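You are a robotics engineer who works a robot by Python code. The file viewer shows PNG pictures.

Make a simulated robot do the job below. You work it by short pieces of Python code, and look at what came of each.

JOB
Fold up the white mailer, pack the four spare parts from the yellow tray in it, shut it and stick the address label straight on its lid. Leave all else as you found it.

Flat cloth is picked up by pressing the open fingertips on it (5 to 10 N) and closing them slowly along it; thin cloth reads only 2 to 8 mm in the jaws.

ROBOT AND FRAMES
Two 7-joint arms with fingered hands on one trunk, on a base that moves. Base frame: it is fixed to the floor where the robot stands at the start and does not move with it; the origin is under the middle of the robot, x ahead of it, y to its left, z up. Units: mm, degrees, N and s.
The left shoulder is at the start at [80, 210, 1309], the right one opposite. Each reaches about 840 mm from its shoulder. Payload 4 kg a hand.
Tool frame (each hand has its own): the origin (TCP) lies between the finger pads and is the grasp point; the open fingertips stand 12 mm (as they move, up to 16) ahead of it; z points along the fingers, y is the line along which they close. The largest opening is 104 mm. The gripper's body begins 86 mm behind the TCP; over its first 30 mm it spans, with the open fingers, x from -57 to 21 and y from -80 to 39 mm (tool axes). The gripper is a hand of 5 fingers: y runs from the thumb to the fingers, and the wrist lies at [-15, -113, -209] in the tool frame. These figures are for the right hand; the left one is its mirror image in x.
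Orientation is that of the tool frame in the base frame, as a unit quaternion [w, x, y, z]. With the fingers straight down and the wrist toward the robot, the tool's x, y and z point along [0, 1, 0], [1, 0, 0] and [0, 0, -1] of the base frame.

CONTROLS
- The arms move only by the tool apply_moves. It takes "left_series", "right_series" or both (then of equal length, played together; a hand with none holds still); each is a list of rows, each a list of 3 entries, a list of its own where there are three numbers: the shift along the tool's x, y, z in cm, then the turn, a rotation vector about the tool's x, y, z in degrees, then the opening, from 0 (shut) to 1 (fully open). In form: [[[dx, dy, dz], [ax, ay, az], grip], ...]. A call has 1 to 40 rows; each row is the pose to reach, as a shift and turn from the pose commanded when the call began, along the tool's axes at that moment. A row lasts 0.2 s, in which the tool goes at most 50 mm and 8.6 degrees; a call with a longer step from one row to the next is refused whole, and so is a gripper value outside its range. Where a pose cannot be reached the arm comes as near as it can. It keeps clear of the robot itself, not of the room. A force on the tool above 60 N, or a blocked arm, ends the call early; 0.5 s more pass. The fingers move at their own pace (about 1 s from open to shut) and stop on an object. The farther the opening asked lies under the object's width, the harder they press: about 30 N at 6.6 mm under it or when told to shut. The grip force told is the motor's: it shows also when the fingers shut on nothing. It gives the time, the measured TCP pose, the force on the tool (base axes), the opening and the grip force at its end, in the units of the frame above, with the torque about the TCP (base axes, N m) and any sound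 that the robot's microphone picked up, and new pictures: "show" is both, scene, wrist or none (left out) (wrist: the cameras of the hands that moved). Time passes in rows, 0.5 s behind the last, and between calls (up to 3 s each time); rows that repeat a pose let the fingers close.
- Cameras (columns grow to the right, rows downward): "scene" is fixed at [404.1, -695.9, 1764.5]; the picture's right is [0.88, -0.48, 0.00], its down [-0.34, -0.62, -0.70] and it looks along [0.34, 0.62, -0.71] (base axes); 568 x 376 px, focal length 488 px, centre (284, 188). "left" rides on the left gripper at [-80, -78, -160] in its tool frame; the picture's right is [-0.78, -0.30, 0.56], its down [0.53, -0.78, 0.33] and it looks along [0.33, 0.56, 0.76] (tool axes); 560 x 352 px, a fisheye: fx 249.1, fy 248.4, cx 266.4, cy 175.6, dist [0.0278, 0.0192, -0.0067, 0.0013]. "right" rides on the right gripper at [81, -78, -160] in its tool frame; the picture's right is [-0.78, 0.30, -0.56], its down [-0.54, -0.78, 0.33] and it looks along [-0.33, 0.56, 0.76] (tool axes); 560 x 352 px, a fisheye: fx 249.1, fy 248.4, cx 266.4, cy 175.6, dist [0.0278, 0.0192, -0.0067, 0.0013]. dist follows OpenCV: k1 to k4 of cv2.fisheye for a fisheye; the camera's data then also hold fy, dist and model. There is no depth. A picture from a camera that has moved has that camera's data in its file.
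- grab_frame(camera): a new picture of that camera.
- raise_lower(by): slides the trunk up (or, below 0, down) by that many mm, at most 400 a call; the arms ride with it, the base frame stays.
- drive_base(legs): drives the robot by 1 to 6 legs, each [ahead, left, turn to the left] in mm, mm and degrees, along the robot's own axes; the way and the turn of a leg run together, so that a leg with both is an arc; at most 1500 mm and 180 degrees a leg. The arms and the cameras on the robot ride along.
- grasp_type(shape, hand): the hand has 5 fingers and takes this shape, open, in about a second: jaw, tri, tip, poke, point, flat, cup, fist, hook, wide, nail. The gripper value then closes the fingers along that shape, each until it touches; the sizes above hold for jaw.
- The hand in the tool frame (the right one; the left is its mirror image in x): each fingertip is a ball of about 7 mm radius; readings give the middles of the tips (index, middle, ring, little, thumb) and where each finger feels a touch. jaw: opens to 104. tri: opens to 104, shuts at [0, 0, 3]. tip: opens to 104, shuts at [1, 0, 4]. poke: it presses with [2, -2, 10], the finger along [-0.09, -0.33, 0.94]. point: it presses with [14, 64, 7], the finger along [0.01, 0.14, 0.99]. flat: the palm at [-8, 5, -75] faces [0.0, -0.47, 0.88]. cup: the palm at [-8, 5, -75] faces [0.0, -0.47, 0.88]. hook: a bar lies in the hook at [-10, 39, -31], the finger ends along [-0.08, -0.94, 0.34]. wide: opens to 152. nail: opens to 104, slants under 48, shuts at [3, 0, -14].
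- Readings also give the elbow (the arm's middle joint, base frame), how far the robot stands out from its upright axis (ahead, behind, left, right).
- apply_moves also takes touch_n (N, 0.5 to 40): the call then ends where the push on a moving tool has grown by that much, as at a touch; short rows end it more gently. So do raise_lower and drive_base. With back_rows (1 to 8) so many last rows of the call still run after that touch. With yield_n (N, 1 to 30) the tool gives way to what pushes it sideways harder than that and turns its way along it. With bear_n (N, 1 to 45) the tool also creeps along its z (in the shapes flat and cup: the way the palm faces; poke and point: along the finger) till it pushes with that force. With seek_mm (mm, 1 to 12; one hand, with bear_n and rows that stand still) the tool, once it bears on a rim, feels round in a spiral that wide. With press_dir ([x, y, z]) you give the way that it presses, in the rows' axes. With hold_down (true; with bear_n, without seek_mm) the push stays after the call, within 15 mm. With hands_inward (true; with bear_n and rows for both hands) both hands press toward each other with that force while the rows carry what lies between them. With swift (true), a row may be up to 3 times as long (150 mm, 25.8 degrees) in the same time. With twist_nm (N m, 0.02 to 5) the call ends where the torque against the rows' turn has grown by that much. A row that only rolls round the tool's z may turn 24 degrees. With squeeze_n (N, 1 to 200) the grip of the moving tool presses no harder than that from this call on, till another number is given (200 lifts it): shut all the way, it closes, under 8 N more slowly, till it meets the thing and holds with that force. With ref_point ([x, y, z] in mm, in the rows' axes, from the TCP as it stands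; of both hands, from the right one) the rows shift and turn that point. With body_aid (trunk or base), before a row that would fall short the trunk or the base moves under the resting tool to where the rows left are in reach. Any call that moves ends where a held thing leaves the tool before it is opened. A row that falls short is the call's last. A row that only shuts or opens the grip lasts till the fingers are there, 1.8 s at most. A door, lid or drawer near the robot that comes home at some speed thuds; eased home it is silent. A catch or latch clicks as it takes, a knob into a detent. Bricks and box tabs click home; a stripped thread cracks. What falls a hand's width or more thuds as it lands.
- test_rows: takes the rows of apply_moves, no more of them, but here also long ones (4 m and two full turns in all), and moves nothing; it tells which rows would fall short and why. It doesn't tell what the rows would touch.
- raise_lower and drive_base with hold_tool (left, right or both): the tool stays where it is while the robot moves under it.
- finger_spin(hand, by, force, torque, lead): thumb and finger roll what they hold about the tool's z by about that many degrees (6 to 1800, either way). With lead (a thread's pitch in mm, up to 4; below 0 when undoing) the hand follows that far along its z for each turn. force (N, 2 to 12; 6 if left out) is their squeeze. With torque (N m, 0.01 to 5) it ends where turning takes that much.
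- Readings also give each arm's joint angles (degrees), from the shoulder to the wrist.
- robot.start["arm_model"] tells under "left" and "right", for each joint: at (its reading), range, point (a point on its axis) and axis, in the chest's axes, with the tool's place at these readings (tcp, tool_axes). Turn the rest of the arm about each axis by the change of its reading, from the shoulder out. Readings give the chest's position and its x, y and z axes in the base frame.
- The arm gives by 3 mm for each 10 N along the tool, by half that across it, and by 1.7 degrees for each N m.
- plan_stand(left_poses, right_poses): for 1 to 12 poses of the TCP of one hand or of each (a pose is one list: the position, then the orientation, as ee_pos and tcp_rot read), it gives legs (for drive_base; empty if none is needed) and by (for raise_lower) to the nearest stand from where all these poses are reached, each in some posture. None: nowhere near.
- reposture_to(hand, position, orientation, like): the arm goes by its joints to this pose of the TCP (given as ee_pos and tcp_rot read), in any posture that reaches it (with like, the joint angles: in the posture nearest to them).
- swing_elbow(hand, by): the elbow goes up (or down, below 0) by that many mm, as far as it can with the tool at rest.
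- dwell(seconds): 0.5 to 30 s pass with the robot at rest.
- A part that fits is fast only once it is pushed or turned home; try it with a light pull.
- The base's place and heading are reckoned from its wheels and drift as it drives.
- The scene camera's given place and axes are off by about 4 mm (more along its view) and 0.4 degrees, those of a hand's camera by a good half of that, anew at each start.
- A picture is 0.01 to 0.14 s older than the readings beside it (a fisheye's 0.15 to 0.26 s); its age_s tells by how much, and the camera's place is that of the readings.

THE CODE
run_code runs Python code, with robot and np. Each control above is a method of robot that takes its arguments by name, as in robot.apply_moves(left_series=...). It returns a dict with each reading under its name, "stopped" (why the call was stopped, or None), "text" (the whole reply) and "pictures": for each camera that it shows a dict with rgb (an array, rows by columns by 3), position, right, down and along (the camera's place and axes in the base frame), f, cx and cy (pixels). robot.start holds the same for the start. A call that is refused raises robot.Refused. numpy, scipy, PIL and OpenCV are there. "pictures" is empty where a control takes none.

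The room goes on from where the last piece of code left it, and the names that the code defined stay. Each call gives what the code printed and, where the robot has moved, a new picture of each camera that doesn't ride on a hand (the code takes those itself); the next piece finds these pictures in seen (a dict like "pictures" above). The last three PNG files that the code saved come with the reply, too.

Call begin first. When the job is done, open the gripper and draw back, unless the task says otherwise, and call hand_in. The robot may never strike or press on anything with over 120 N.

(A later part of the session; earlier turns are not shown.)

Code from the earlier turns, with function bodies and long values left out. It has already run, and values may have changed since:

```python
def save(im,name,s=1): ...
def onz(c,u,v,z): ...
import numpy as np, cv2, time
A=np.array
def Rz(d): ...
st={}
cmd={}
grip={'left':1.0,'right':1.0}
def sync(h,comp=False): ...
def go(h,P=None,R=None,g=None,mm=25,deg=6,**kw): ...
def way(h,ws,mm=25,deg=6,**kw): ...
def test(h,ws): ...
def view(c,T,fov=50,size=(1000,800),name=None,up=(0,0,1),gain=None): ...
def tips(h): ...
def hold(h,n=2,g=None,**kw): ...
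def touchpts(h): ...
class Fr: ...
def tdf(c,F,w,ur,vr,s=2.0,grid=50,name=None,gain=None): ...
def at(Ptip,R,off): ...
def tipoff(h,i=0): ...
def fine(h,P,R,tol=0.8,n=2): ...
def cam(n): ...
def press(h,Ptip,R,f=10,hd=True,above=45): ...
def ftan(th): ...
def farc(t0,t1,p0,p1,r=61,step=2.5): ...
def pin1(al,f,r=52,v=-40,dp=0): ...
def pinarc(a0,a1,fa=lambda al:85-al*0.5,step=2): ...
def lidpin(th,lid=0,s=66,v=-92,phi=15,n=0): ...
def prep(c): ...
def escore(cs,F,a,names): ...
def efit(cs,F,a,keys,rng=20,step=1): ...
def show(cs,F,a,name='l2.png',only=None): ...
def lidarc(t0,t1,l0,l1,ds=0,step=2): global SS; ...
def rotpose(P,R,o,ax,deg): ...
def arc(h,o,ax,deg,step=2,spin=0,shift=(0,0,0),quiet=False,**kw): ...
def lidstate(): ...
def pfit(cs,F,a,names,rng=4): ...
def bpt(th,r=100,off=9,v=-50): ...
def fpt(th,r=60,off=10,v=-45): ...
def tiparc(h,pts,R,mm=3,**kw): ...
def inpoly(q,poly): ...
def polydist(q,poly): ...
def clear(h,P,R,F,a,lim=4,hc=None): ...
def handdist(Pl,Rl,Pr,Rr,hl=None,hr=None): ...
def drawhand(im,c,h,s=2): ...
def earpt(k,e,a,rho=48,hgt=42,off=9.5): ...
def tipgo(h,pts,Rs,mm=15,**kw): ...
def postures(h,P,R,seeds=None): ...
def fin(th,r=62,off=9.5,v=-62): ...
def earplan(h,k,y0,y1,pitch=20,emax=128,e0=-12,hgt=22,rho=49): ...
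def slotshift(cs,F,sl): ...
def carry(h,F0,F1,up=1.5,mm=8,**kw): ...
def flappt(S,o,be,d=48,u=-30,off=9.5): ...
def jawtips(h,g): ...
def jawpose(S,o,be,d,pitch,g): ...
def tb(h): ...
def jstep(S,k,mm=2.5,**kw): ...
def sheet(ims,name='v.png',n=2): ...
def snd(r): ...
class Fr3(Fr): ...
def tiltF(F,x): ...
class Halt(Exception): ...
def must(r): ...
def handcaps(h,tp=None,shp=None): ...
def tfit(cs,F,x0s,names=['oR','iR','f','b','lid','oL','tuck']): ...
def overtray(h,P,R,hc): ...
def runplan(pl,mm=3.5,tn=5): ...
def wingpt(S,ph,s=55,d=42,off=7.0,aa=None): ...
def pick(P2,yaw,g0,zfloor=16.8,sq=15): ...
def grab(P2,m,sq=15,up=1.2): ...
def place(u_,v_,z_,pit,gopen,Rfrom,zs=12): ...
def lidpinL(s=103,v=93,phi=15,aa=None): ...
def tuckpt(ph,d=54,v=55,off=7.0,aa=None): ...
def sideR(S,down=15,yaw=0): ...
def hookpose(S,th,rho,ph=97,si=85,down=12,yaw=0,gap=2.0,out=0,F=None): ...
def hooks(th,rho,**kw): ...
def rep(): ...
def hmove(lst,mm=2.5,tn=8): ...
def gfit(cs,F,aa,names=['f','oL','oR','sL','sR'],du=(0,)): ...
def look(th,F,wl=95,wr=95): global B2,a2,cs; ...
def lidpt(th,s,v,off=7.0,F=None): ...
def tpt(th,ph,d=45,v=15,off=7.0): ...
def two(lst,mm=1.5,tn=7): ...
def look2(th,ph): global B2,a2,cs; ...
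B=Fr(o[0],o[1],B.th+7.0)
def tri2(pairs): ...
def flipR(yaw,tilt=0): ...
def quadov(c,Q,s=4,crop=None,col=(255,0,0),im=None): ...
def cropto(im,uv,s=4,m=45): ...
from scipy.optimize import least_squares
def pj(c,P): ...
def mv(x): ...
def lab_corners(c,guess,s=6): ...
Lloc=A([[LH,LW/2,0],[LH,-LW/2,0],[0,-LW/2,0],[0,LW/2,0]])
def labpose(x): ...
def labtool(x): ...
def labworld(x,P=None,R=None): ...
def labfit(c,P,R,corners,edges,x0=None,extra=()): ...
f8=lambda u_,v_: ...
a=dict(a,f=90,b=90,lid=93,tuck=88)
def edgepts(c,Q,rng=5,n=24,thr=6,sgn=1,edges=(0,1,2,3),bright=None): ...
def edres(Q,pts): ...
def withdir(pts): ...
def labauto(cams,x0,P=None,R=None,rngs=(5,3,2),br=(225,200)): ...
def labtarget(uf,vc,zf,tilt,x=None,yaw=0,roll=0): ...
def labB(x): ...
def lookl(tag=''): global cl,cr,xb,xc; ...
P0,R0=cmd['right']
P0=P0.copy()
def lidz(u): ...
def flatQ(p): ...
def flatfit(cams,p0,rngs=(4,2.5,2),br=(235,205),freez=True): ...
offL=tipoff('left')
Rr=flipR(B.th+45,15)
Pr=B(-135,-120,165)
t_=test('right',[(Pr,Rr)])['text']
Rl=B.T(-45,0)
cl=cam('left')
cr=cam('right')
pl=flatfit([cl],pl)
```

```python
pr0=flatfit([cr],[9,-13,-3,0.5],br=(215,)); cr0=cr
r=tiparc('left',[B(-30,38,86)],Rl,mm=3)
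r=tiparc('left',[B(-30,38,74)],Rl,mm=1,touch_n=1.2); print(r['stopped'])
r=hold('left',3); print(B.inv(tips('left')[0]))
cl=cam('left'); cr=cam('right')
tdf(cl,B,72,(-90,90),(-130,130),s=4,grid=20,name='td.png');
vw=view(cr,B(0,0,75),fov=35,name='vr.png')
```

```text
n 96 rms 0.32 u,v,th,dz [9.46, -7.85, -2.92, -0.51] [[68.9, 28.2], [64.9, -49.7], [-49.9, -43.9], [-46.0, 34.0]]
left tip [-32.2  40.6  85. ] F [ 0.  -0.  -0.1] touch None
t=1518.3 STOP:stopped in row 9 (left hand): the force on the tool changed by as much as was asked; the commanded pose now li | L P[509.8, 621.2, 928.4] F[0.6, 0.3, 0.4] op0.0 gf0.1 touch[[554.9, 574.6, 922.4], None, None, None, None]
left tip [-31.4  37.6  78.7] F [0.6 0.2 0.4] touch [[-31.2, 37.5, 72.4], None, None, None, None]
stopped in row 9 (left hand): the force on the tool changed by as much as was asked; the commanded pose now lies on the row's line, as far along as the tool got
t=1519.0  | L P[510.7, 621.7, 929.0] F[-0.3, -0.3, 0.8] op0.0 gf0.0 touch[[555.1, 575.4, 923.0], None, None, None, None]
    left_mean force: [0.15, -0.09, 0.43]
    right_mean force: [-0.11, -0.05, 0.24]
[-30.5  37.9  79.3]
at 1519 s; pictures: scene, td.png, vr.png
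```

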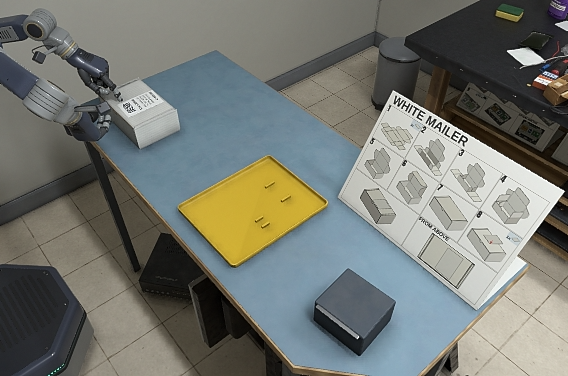

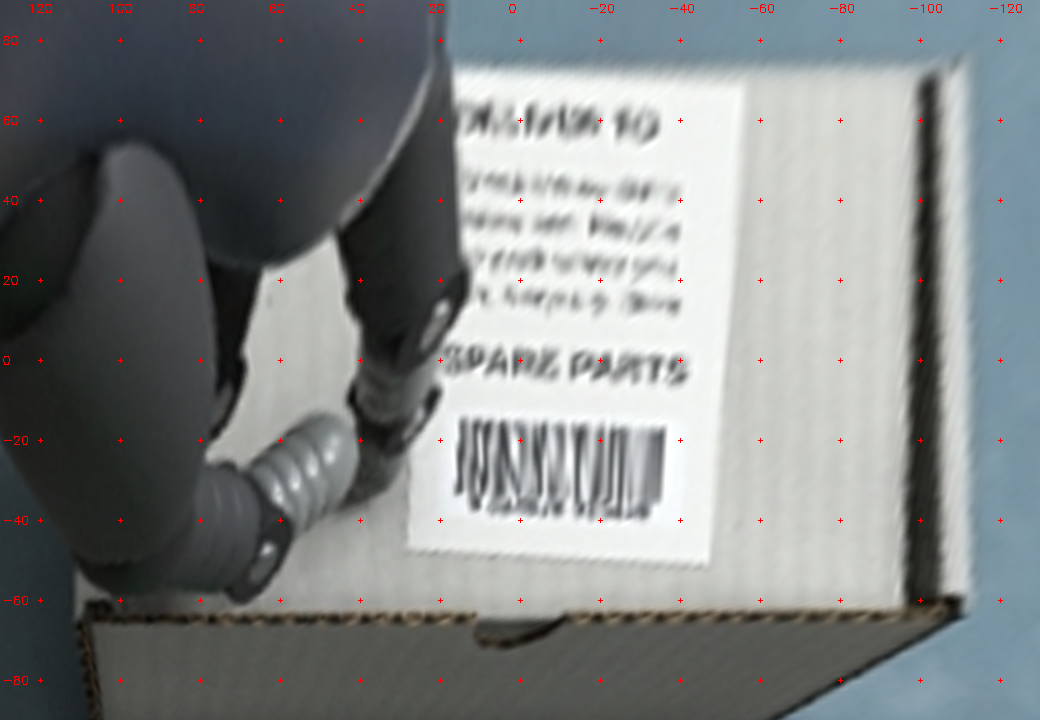

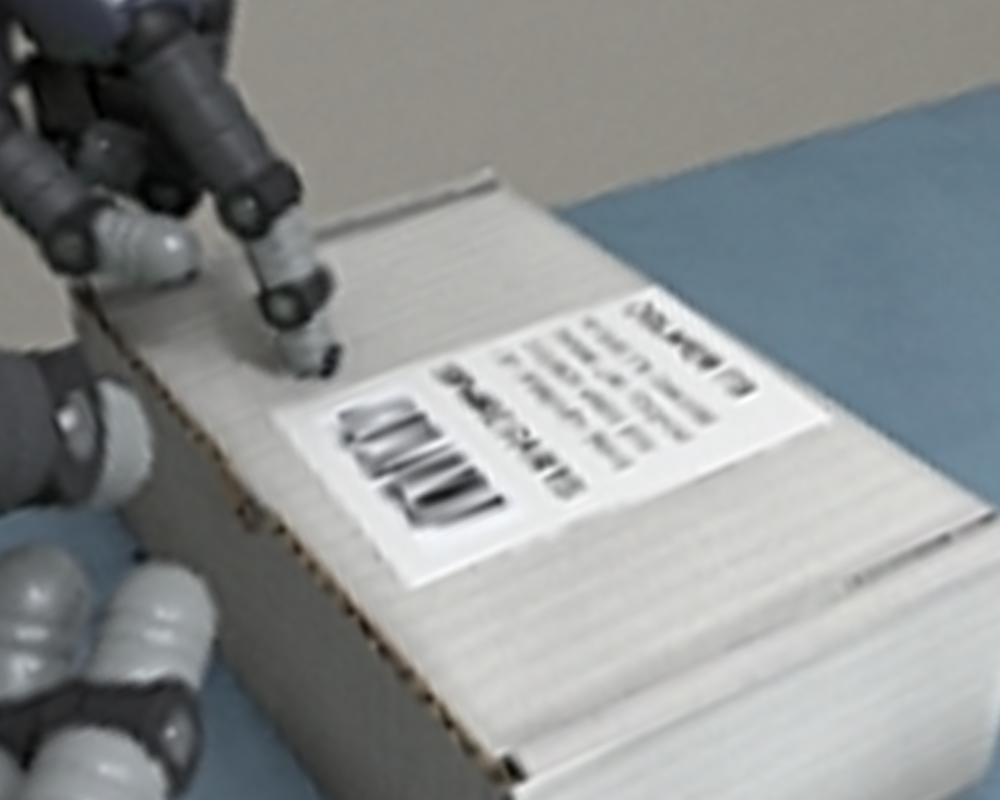

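```python
def slide(du,dv,n=1.0,mm=1.0):
    global cr,pr0
    P,R=cmd['left']
    r=go('left',P+B.R@A([du,dv,0.]),R,mm=mm,bear_n=n,press_dir=[0,0,1],quiet=True); sync('left')
    t=touchpts('left')
    print('tip',B.inv(tips('left')[0]).round(1),'F',(B.R.T@A(r['left_contact_force'])).round(1),'touch',None if t is None or t[0] is None else B.inv(t[0]).round(1),r['stopped'])
    cr=cam('right'); pr0=flatfit([cr],pr0,br=(215,),rngs=(3,2),freez=False)
pr0=flatfit([cr0],pr0,br=(215,),rngs=(3,2),freez=False)
slide(-3,-5); slide(-2,-2.5); slide(-2,-2.5)
cl=cam('left')
tdf(cl,B,72,(-90,90),(-130,130),s=4,grid=20,name='td.png');
vw=view(cr,B(0,0,75),fov=35,name='vr.png')
```

```text
n 95 rms 0.34 u,v,th,dz [8.76, -9.01, -2.85, 0.49] [[68.1, 27.1], [64.2, -50.8], [-50.6, -45.1], [-46.7, 32.8]]
tip [-34.2  33.5  78.6] F [0.8 0.1 0.5] touch [-33.4  34.3  72.7] None
n 78 rms 0.31 u,v,th,dz [8.56, -9.58, -2.52, 0.5] [[67.7, 26.9], [64.3, -51.1], [-50.6, -46.0], [-47.2, 31.9]]
tip [-36.2  29.9  78.6] F [-0.5  0.7  2.3] touch [-35.6  29.6  73.1] None
n 67 rms 0.24 u,v,th,dz [8.49, -9.99, -2.02, 0.5] [[67.3, 27.0], [64.6, -51.0], [-50.3, -46.9], [-47.6, 31.0]]
tip [-37.6  28.   78.5] F [-0.8  0.5  0.6] touch [-38.3  28.1  72. ] None
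n 85 rms 0.27 u,v,th,dz [8.45, -11.39, -1.62, 0.5] [[67.0, 26.0], [64.8, -52.0], [-50.1, -48.8], [-47.9, 29.2]]
at 1523 s; pictures: scene, td.png, vr.png
```

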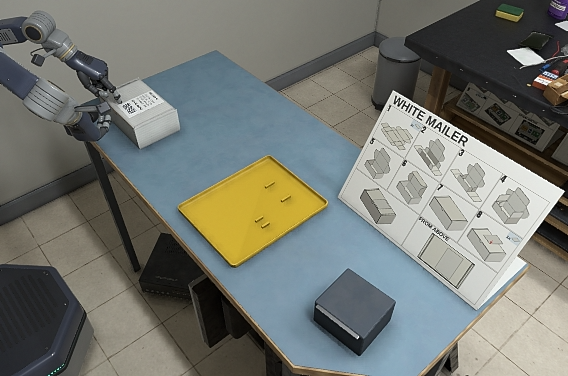

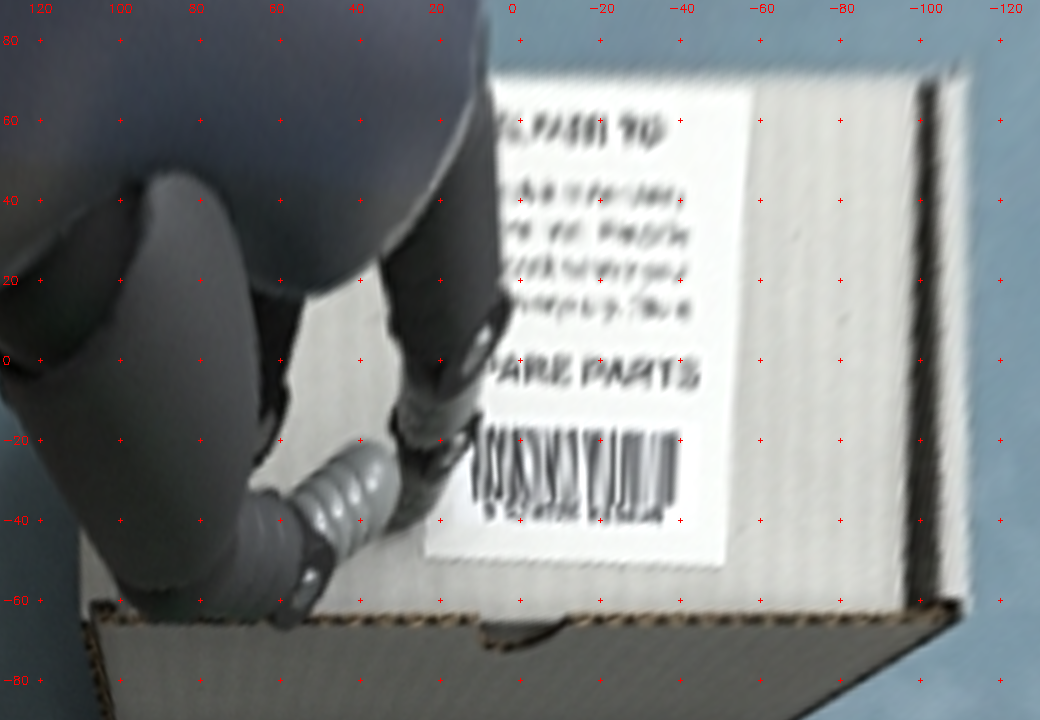

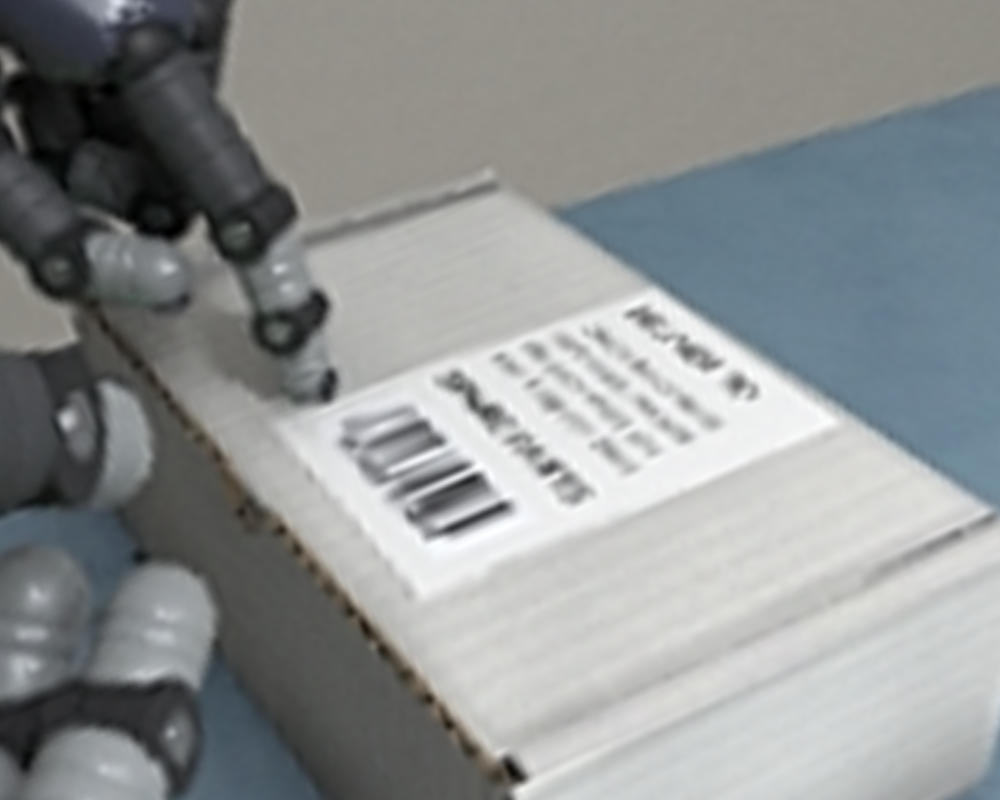

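```python
slide(-1.5,-2.5)
P,R=cmd['left']
go('left',P+B.R@A([0,4,6.]),R,mm=3); 
Pv,Rv=B(10,150,190),B.T(-20,-10)
way('left',[(P+A([0,0,60.]),R),(Pv,Rv)],mm=20,deg=5); hold('left',2)
cl=cam('left'); cr=cam('right')
pl=flatfit([cl],[8.3,-17.5,-1,0.5],freez=False); pr0=flatfit([cr],pr0,br=(215,),rngs=(3,2),freez=False)
tdf(cl,B,74,(-90,90),(-130,130),s=4,grid=20,name='td.png');
```

```text
tip [-39.   25.5  78.1] F [-0.5  1.   0.2] touch [-37.3  24.7  73.4] None
n 93 rms 0.28 u,v,th,dz [8.01, -12.11, -1.11, 0.5] [[66.3, 25.8], [64.7, -52.2], [-50.2, -50.0], [-48.7, 28.0]]
t=1525.2  | L P[504.3, 611.1, 933.6] F[-0.4, -0.2, -0.6] op96.0 gf0.1
t=1527.6  | L P[572.4, 691.4, 1038.4] F[-0.7, 0.2, 0.4] op96.0 gf0.1
t=1528.0  | L P[572.1, 691.3, 1038.3] F[0.5, 0.1, -0.6] op96.0 gf0.0
    left_mean force: [0.28, 0.03, -0.14]
    right_mean force: [0.06, 0.16, 0.2]
n 96 rms 0.47 u,v,th,dz [7.39, -16.41, -1.47, 0.48] [[65.9, 21.1], [63.9, -56.9], [-51.1, -53.9], [-49.1, 24.0]]
n 91 rms 0.22 u,v,th,dz [8.08, -12.01, -1.2, 0.5] [[66.4, 25.8], [64.8, -52.2], [-50.2, -49.8], [-48.6, 28.2]]
at 1528 s; pictures: scene, td.png
```

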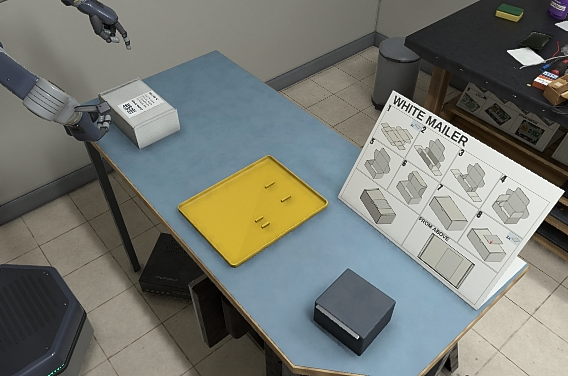

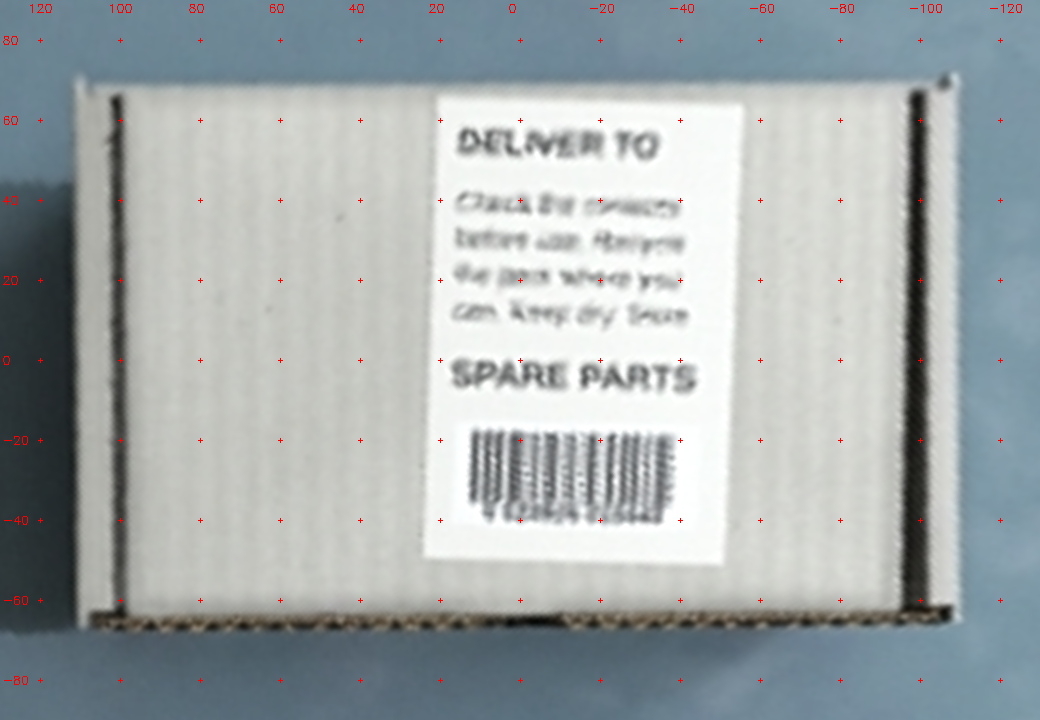

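```python
print(grip, st['left_fingertips'], st['left_shape'])
offL=tipoff('left')
r=way('left',[(at(B(72,13,130),Rl,offL),Rl),(at(B(72,13,92),Rl,offL),Rl)],mm=15,deg=5)
fine('left',at(B(72,13,87),Rl,offL),Rl)
print(B.inv(tips('left')[0]))
cl=cam('left'); cr=cam('right')
tdf(cl,B,75,(-90,90),(-130,130),s=4,grid=20,name='td.png');
vw=view(cr,B(50,0,75),fov=25,name='vr.png')
```

```text
{'left': 1.0, 'right': 0.07} [[-13.9, 62.9, 0.2], [8.1, -6.9, -57.4], [25.2, -9.3, -63.3], [36.6, -9.2, -66.4], [-17.7, 30.2, -27.2]] point
t=1530.7  | L P[615.4, 617.9, 942.3] F[0.0, 0.0, -0.6] op96.0 gf0.0
[70.4 11.8 88.3]
at 1532 s; pictures: scene, td.png, vr.png
```

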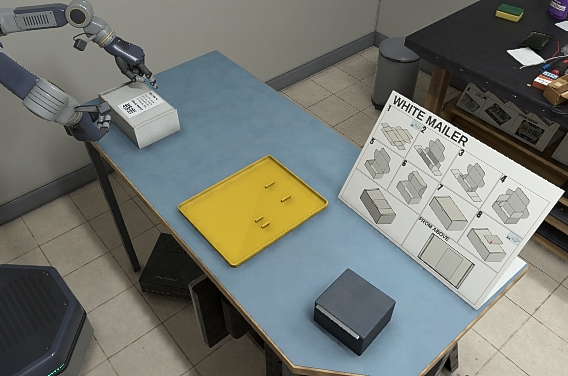

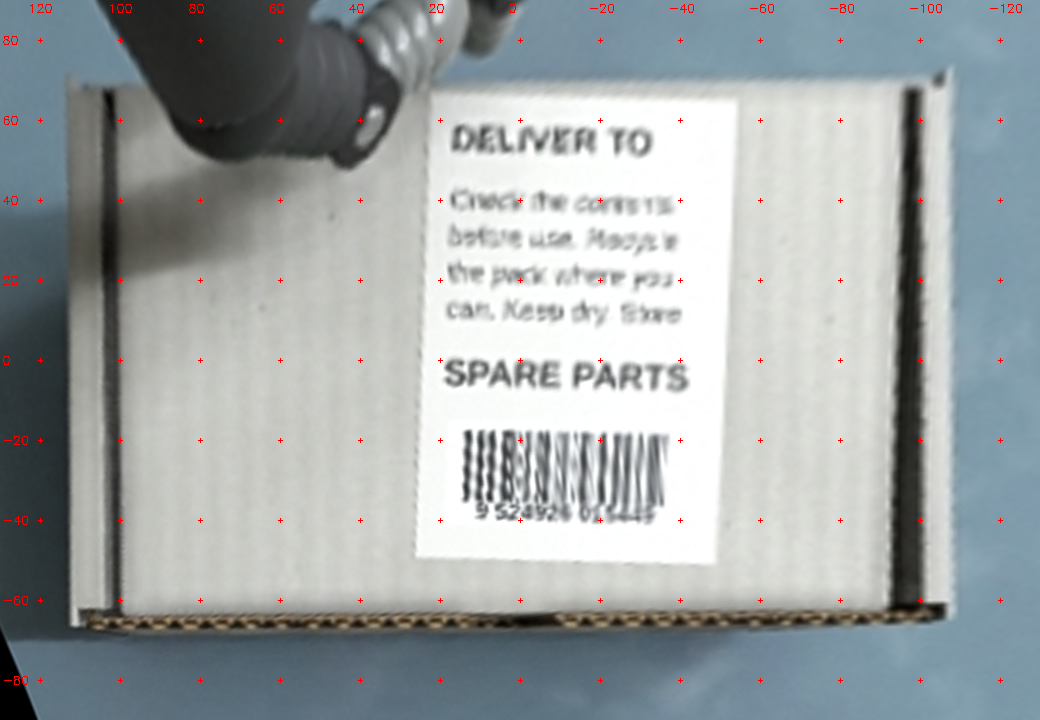

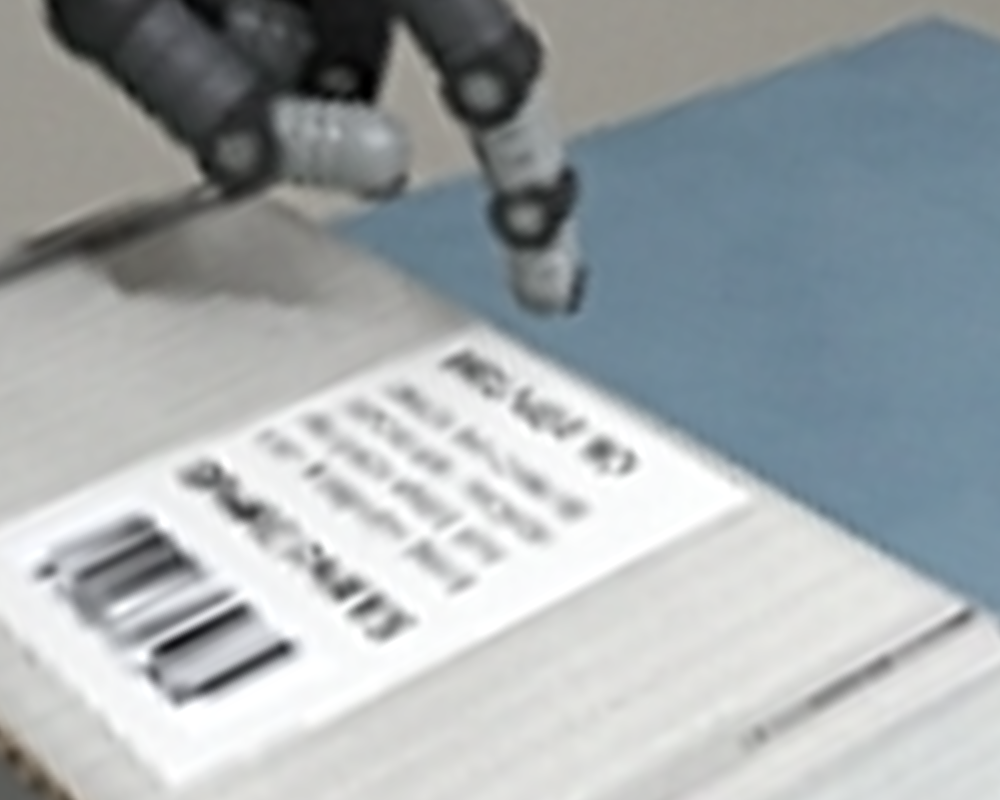

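```python
def boxyaw(c):
    Q=A([B(68.5,85,75),B(68.5,-85,75),B(-62,-85,75),B(-62,85,75)])
    g=edgepts(c,Q,rng=4,n=60,edges=(0,),thr=5,bright=150)
    p=A([B.inv(onz(c,*uv,850+75)) for _,_,uv in g]); p=p[(p[:,1]<-60)|(p[:,1]>25)]
    s1=least_squares(lambda k:p[:,0]-k[0]+k[1]*p[:,1],[68,0],loss='soft_l1',f_scale=.3).x
    g=edgepts(c,Q,rng=4,n=60,edges=(2,),thr=5,bright=130)
    q=A([B.inv(onz(c,*uv,850+75)) for _,_,uv in g])
    s2=least_squares(lambda k:q[:,0]-k[0]+k[1]*q[:,1],[-62,0],loss='soft_l1',f_scale=.3).x
    print('  back u %.1f yaw %.2f (n%d); front u %.1f yaw %.2f (n%d)'%(s1[0],np.degrees(s1[1]),len(p),s2[0],np.degrees(s2[1]),len(q)))
def both_fit():
    global cl,pl
    cl=cam('left'); pl=flatfit([cl],pl,rngs=(3,2),freez=False,br=(225,)); boxyaw(cl)
both_fit()
P,R=cmd['left']
go('left',P+B.R@A([0,2,-2.]),R,mm=2,quiet=True)
P,R=cmd['left']
r=go('left',P+A([0,0,-9.]),R,mm=1,touch_n=1.2); sync('left'); print(B.inv(tips('left')[0]))
slide(-2,0); both_fit()
slide(-2,0); both_fit()
tdf(cl,B,75,(-90,90),(-130,130),s=4,grid=20,name='td.png');
vw=view(cr,B(50,0,75),fov=25,name='vr.png')
```

```text
n 88 rms 0.4 u,v,th,dz [8.3, -15.01, -1.13, 0.49] [[66.6, 22.8], [65.0, -55.1], [-50.0, -52.9], [-48.4, 25.1]]
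  back u 67.6 yaw 2.03 (n8); front u -62.8 yaw 0.40 (n58)
t=1535.0 STOP:stopped in row 9 (left hand): the force on the tool changed by as much as was asked; the commanded pose now li | L P[616.0, 618.1, 926.2] F[1.0, 0.6, 0.6] op0.0 gf0.1 touch[[656.7, 571.0, 922.9], None, None, None, None]
[72.5 12.9 76.6]
tip [72.7 14.3 76.1] F [1.8 0.1 0.6] touch [68.6 13.3 73. ] None
n 70 rms 0.2 u,v,th,dz [8.15, -11.74, -1.26, 0.5] [[66.5, 26.0], [64.8, -52.0], [-50.2, -49.5], [-48.5, 28.5]]
n 67 rms 0.24 u,v,th,dz [7.39, -17.06, -1.26, 0.5] [[65.7, 20.7], [64.0, -57.3], [-50.9, -54.8], [-49.2, 23.2]]
  back u 69.2 yaw -0.50 (n9); front u -63.6 yaw 0.29 (n60)
tip [68.4 14.4 78.2] F [0.5 0.1 0.2] touch [62.  14.5 75. ] None
n 85 rms 0.35 u,v,th,dz [2.77, -11.28, -1.5, 0.51] [[61.3, 26.2], [59.2, -51.8], [-55.7, -48.8], [-53.7, 29.2]]
n 3 rms 0.0 u,v,th,dz [105.6, -16.03, 0.98, 0.5] [[162.4, 23.9], [163.8, -54.0], [48.8, -56.0], [47.4, 22.0]]
  back u 67.0 yaw -2.30 (n10); front u -64.0 yaw -0.28 (n18)
at 1537 s; pictures: scene, td.png, vr.png
```

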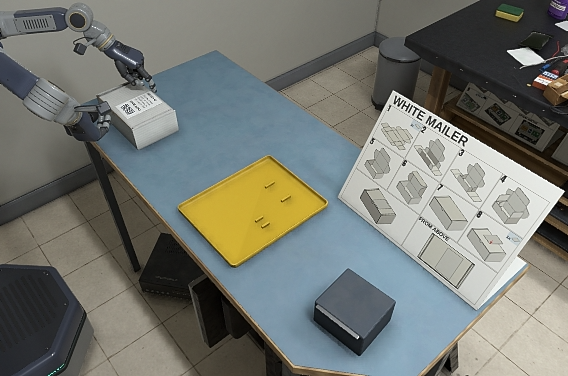

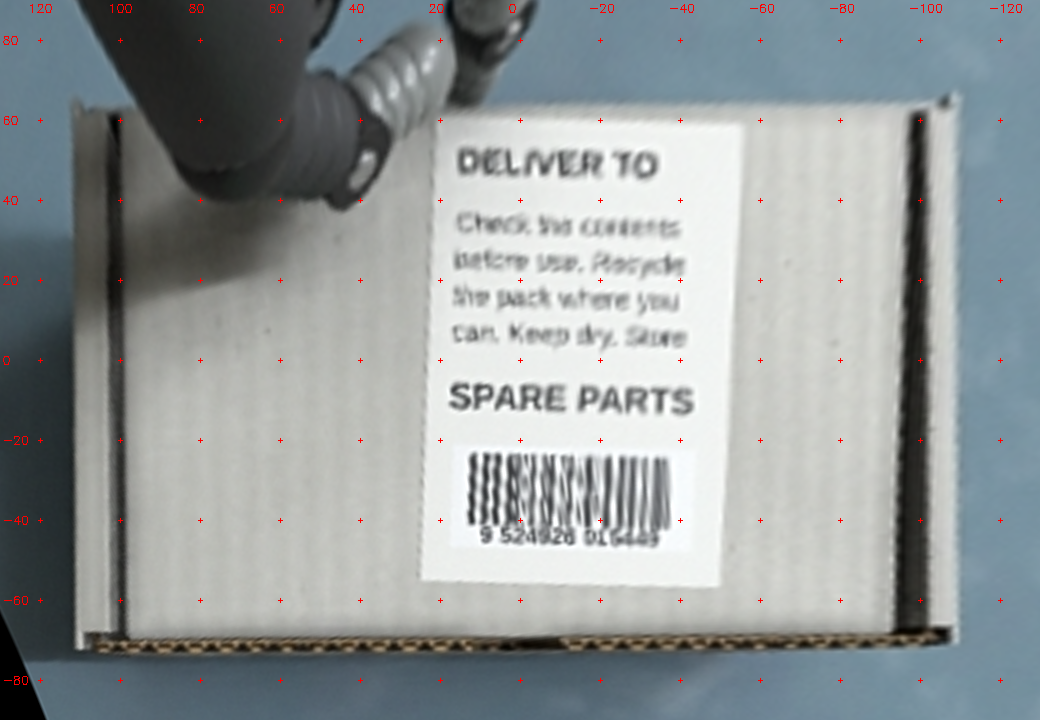

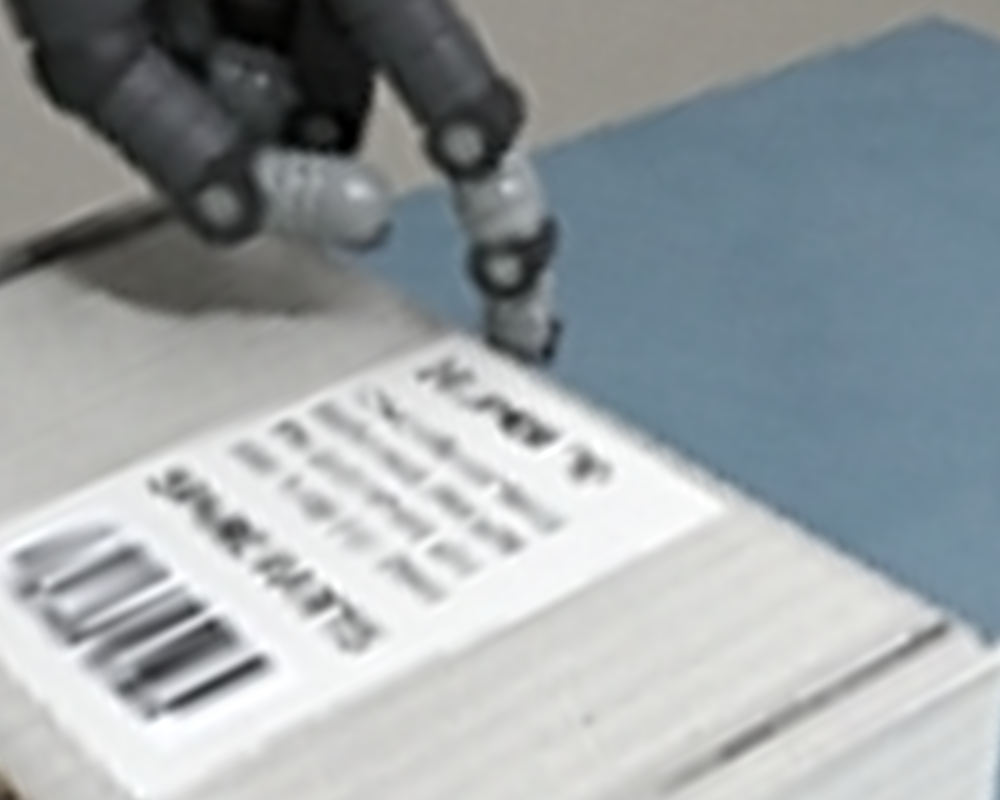

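```python
P,R=cmd['left']
way('left',[(P+B.R@A([3,0,8.]),R),(P+B.R@A([0,0,30.]),R)],mm=5); hold('left',2)
B_old=B; o_=B(-5.5,0,0); B=Fr(o_[0],o_[1],B_old.th+0.3)
pl=A([7.4,-16,-1.8,0.5]); cl=cam('left'); pl=flatfit([cl],pl,freez=False,br=(215,)); boxyaw(cl)
tdf(cl,B,75,(-90,90),(-130,130),s=4,grid=20,name='td.png');
cr=cam('right'); pr0=flatfit([cr],[8,-12,-1.8,.5],br=(215,),rngs=(3,2),freez=False)
```

```text
t=1538.6  | L P[612.9, 617.5, 956.6] F[0.1, -0.3, 0.0] op96.2 gf0.0
t=1539.1  | L P[613.0, 617.5, 956.4] F[0.8, 0.3, 0.7] op96.2 gf0.1
    left_mean force: [0.26, 0.46, -0.03]
    right_mean force: [-0.25, 0.01, 0.03]
n 96 rms 1.36 u,v,th,dz [8.01, -16.18, -1.56, -0.73] [[66.5, 21.2], [64.4, -56.7], [-50.5, -53.6], [-48.4, 24.4]]
  back u 66.8 yaw 1.09 (n21); front u -62.7 yaw 0.15 (n56)
n 94 rms 0.31 u,v,th,dz [8.01, -11.71, -1.83, 0.5] [[66.7, 25.4], [64.2, -52.5], [-50.7, -48.9], [-48.2, 29.1]]
at 1539 s; pictures: scene, td.png
```

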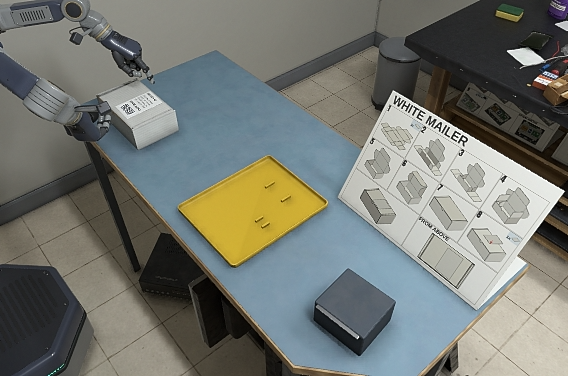

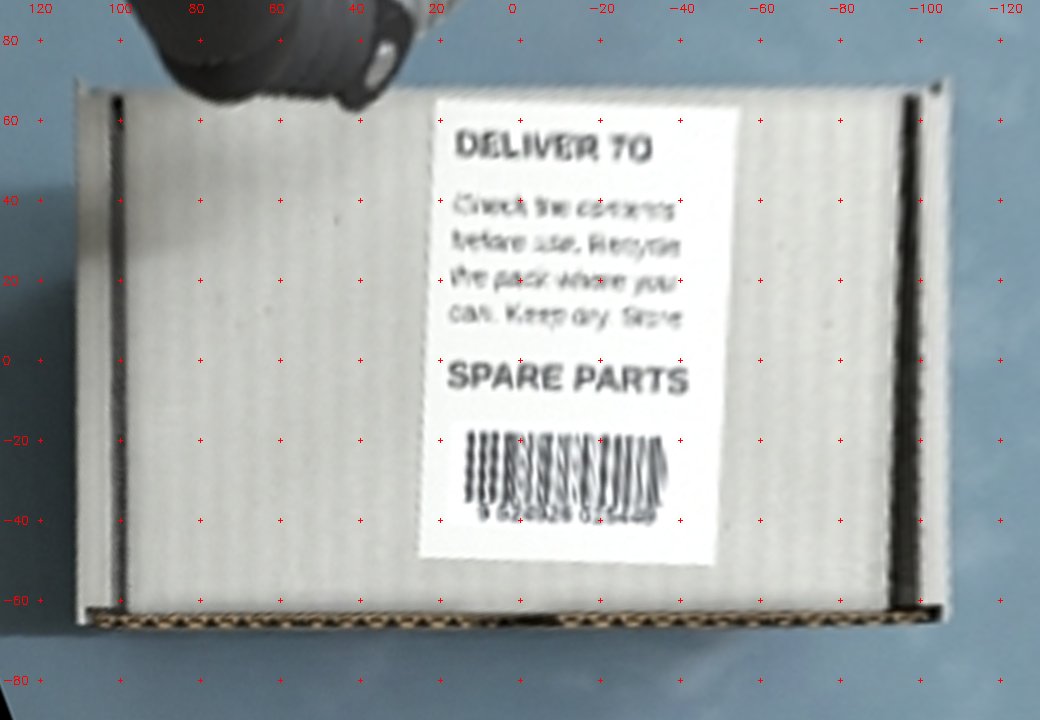

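```python
offL=tipoff('left')
ws=[(at(B(55,-65,100),Rl,offL),Rl),(at(B(55,-65,88),Rl,offL),Rl)]
t_=test('left',ws)['text']; print(t_[:40].split('\n')[0], handdist(*ws[1],*cmd['right']))
assert 'every row' in t_[:30]
way('left',ws,mm=10); fine('left',*ws[1]); print(B.inv(tips('left')[0]))
P,R=cmd['left']
r=go('left',P+A([0,0,-11.]),R,mm=1,touch_n=1.2); sync('left'); print(B.inv(tips('left')[0]))
slide(0,4); slide(0,2.5)
cl=cam('left'); tdf(cl,B,75,(-90,90),(-130,130),s=4,grid=20,name='td.png');
vw=view(cr,B(30,-20,75),fov=30,name='vr.png')
```

```text
every row is in reach
left fingertips at the last pose, as now bent (base frame): [[654.0, 491.0, 936.0], [609.0, 548.0, 994.0], [615.0, 563.0, 999.0], [622.0, 573.0, 1003.0], [625.0, 506.0, 963.0]]
every row is in reach (105, 'cam', 't1')
t=1542.4  | L P[608.9, 537.3, 937.5] F[-0.1, -0.3, 0.0] op96.2 gf0.0
[ 56.2 -64.4  87.8]
t=1545.9 STOP:stopped in row 9 (left hand): the force on the tool changed by as much as was asked; the commanded pose now li | L P[610.0, 537.5, 931.4] F[0.0, -0.7, 1.3] op0.0 gf0.1 touch[[654.5, 491.4, 925.0], None, None, None, None]
[ 54.5 -64.2  81.1]
tip [ 56.5 -60.1  81.4] F [-1.6 -0.6  1.5] touch [ 56.4 -60.5  75.2] None
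n 48 rms 0.22 u,v,th,dz [7.79, -11.06, -1.73, 0.5] [[66.4, 26.2], [64.1, -51.8], [-50.9, -48.3], [-48.5, 29.7]]
tip [ 56.6 -59.1  80.1] F [ 0.1 -0.9  1. ] touch [ 57.3 -59.3  74.9] None
n 51 rms 0.23 u,v,th,dz [7.97, -11.37, -1.83, 0.5] [[66.7, 25.8], [64.2, -52.2], [-50.7, -48.5], [-48.3, 29.4]]
at 1548 s; pictures: scene, td.png, vr.png
```

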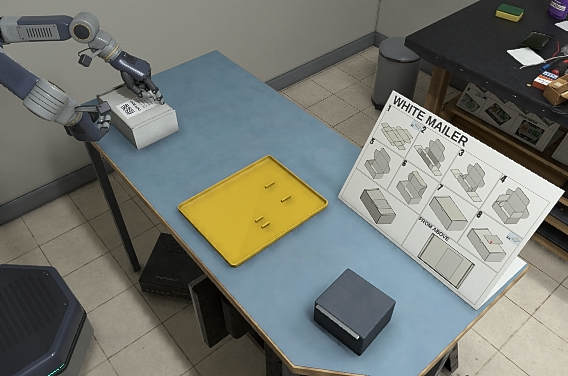

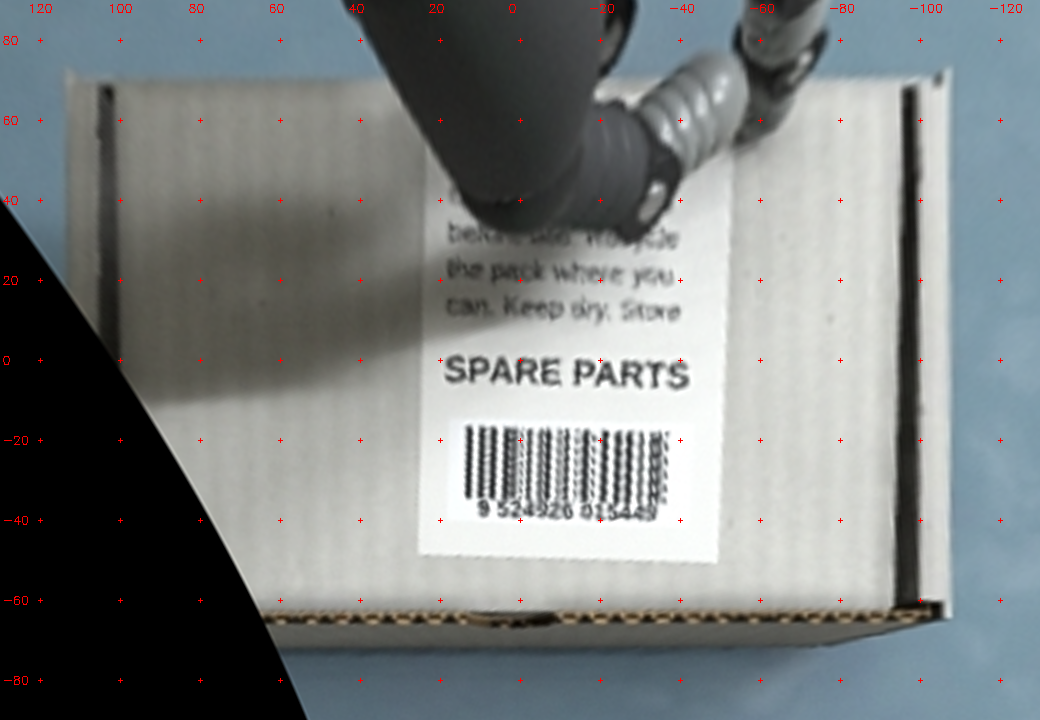

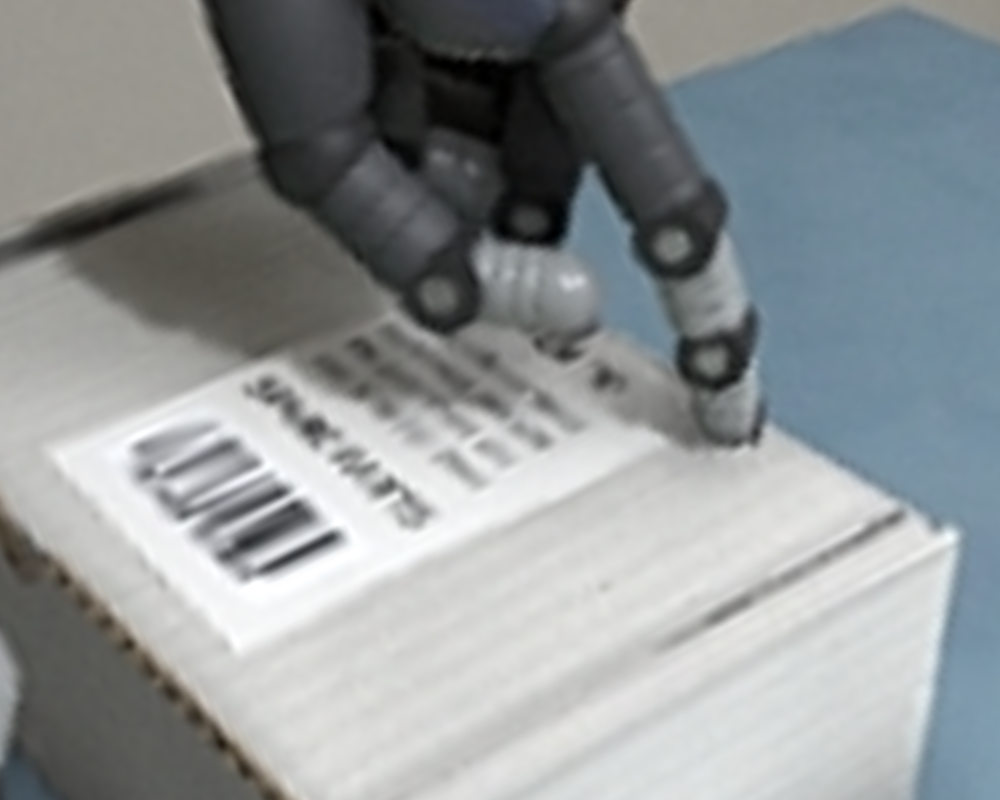

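```python
for i in range(5):
    slide(-0.8,2.2)
    if pr0[2]>-0.35: break
cl=cam('left'); tdf(cl,B,75,(-90,90),(-130,130),s=4,grid=20,name='td.png');
vw=view(cr,B(30,-20,75),fov=30,name='vr.png')
```

```text
tip [ 55.  -55.8  80.3] F [-0.6 -0.2  1.6] touch [ 56.3 -55.   75.9] None
n 47 rms 0.21 u,v,th,dz [7.87, -10.85, -1.64, 0.5] [[66.5, 26.5], [64.2, -51.5], [-50.7, -48.2], [-48.5, 29.8]]
tip [ 53.9 -54.4  81.4] F [-0.4 -0.3  1.9] touch [ 54.  -53.4  75. ] None
n 49 rms 0.24 u,v,th,dz [7.77, -11.46, -1.97, 0.5] [[66.6, 25.5], [63.9, -52.4], [-51.0, -48.5], [-48.3, 29.5]]
tip [ 55.1 -50.8  82.7] F [ 0.3 -0.4  0. ] touch [ 56.4 -51.7  75.4] None
n 55 rms 0.16 u,v,th,dz [7.89, -11.57, -2.03, 0.5] [[66.7, 25.4], [64.0, -52.6], [-51.0, -48.5], [-48.2, 29.4]]
tip [ 55.9 -50.7  82.6] F [-0.2 -0.8  0.6] touch [ 55.6 -51.   75.7] None
n 10 rms 0.16 u,v,th,dz [6.8, -9.95, -0.0, 0.5] [[64.3, 29.0], [64.3, -49.0], [-50.7, -48.9], [-50.7, 29.1]]
at 1552 s; pictures: scene, td.png, vr.png
```

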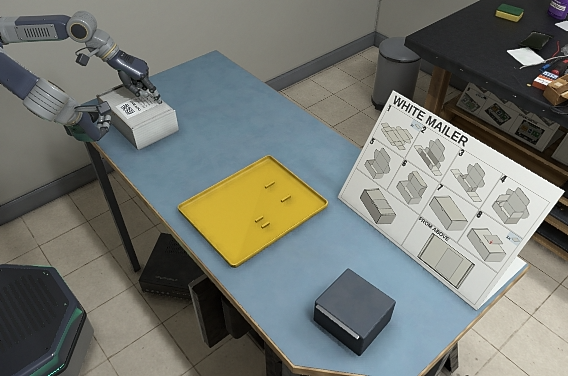

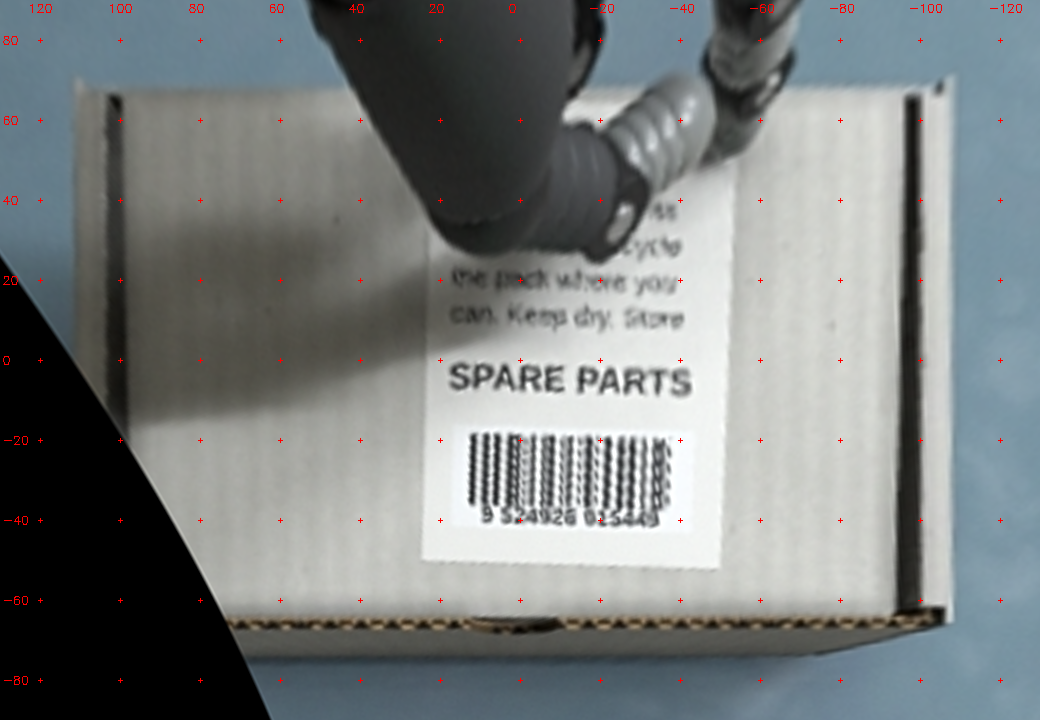

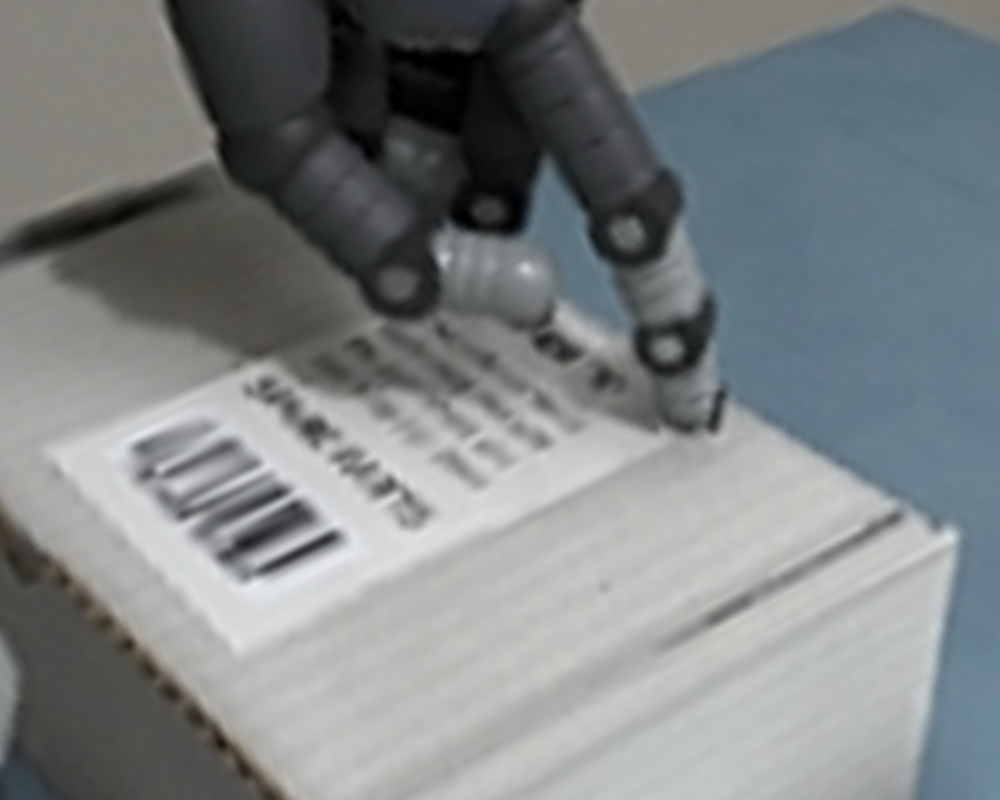

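```python
P,R=cmd['left']
way('left',[(P+A([0,0,10.]),R),(at(B(75,10,115),Rl,offL),Rl)],mm=8); hold('left',2)
cl=cam('left'); pl=flatfit([cl],[7.6,-16,-1.8,.5],freez=False,br=(200,)); boxyaw(cl)
tdf(cl,B,75,(-90,90),(-130,130),s=4,grid=20,name='td.png');
cr=cam('right'); pr0=flatfit([cr],[8,-12,-1.8,.5],br=(200,),rngs=(3,2),freez=False)
```

```text
t=1555.0  | L P[611.7, 615.4, 963.2] F[0.0, 0.1, 0.2] op0.0 gf0.1
t=1555.5  | L P[612.1, 615.3, 963.7] F[0.3, 0.5, -0.4] op0.0 gf0.0
    left_mean force: [-0.01, 0.13, 0.31]
    right_mean force: [-0.04, 0.05, 0.15]
n 96 rms 0.49 u,v,th,dz [8.67, -16.01, -1.47, 0.45] [[67.2, 21.5], [65.1, -56.5], [-49.8, -53.5], [-47.8, 24.5]]
  back u 70.0 yaw -0.14 (n25); front u -62.0 yaw 0.19 (n58)
n 94 rms 0.32 u,v,th,dz [7.95, -11.33, -1.95, 0.5] [[66.7, 25.7], [64.1, -52.3], [-50.8, -48.4], [-48.2, 29.6]]
at 1556 s; pictures: scene, td.png
```

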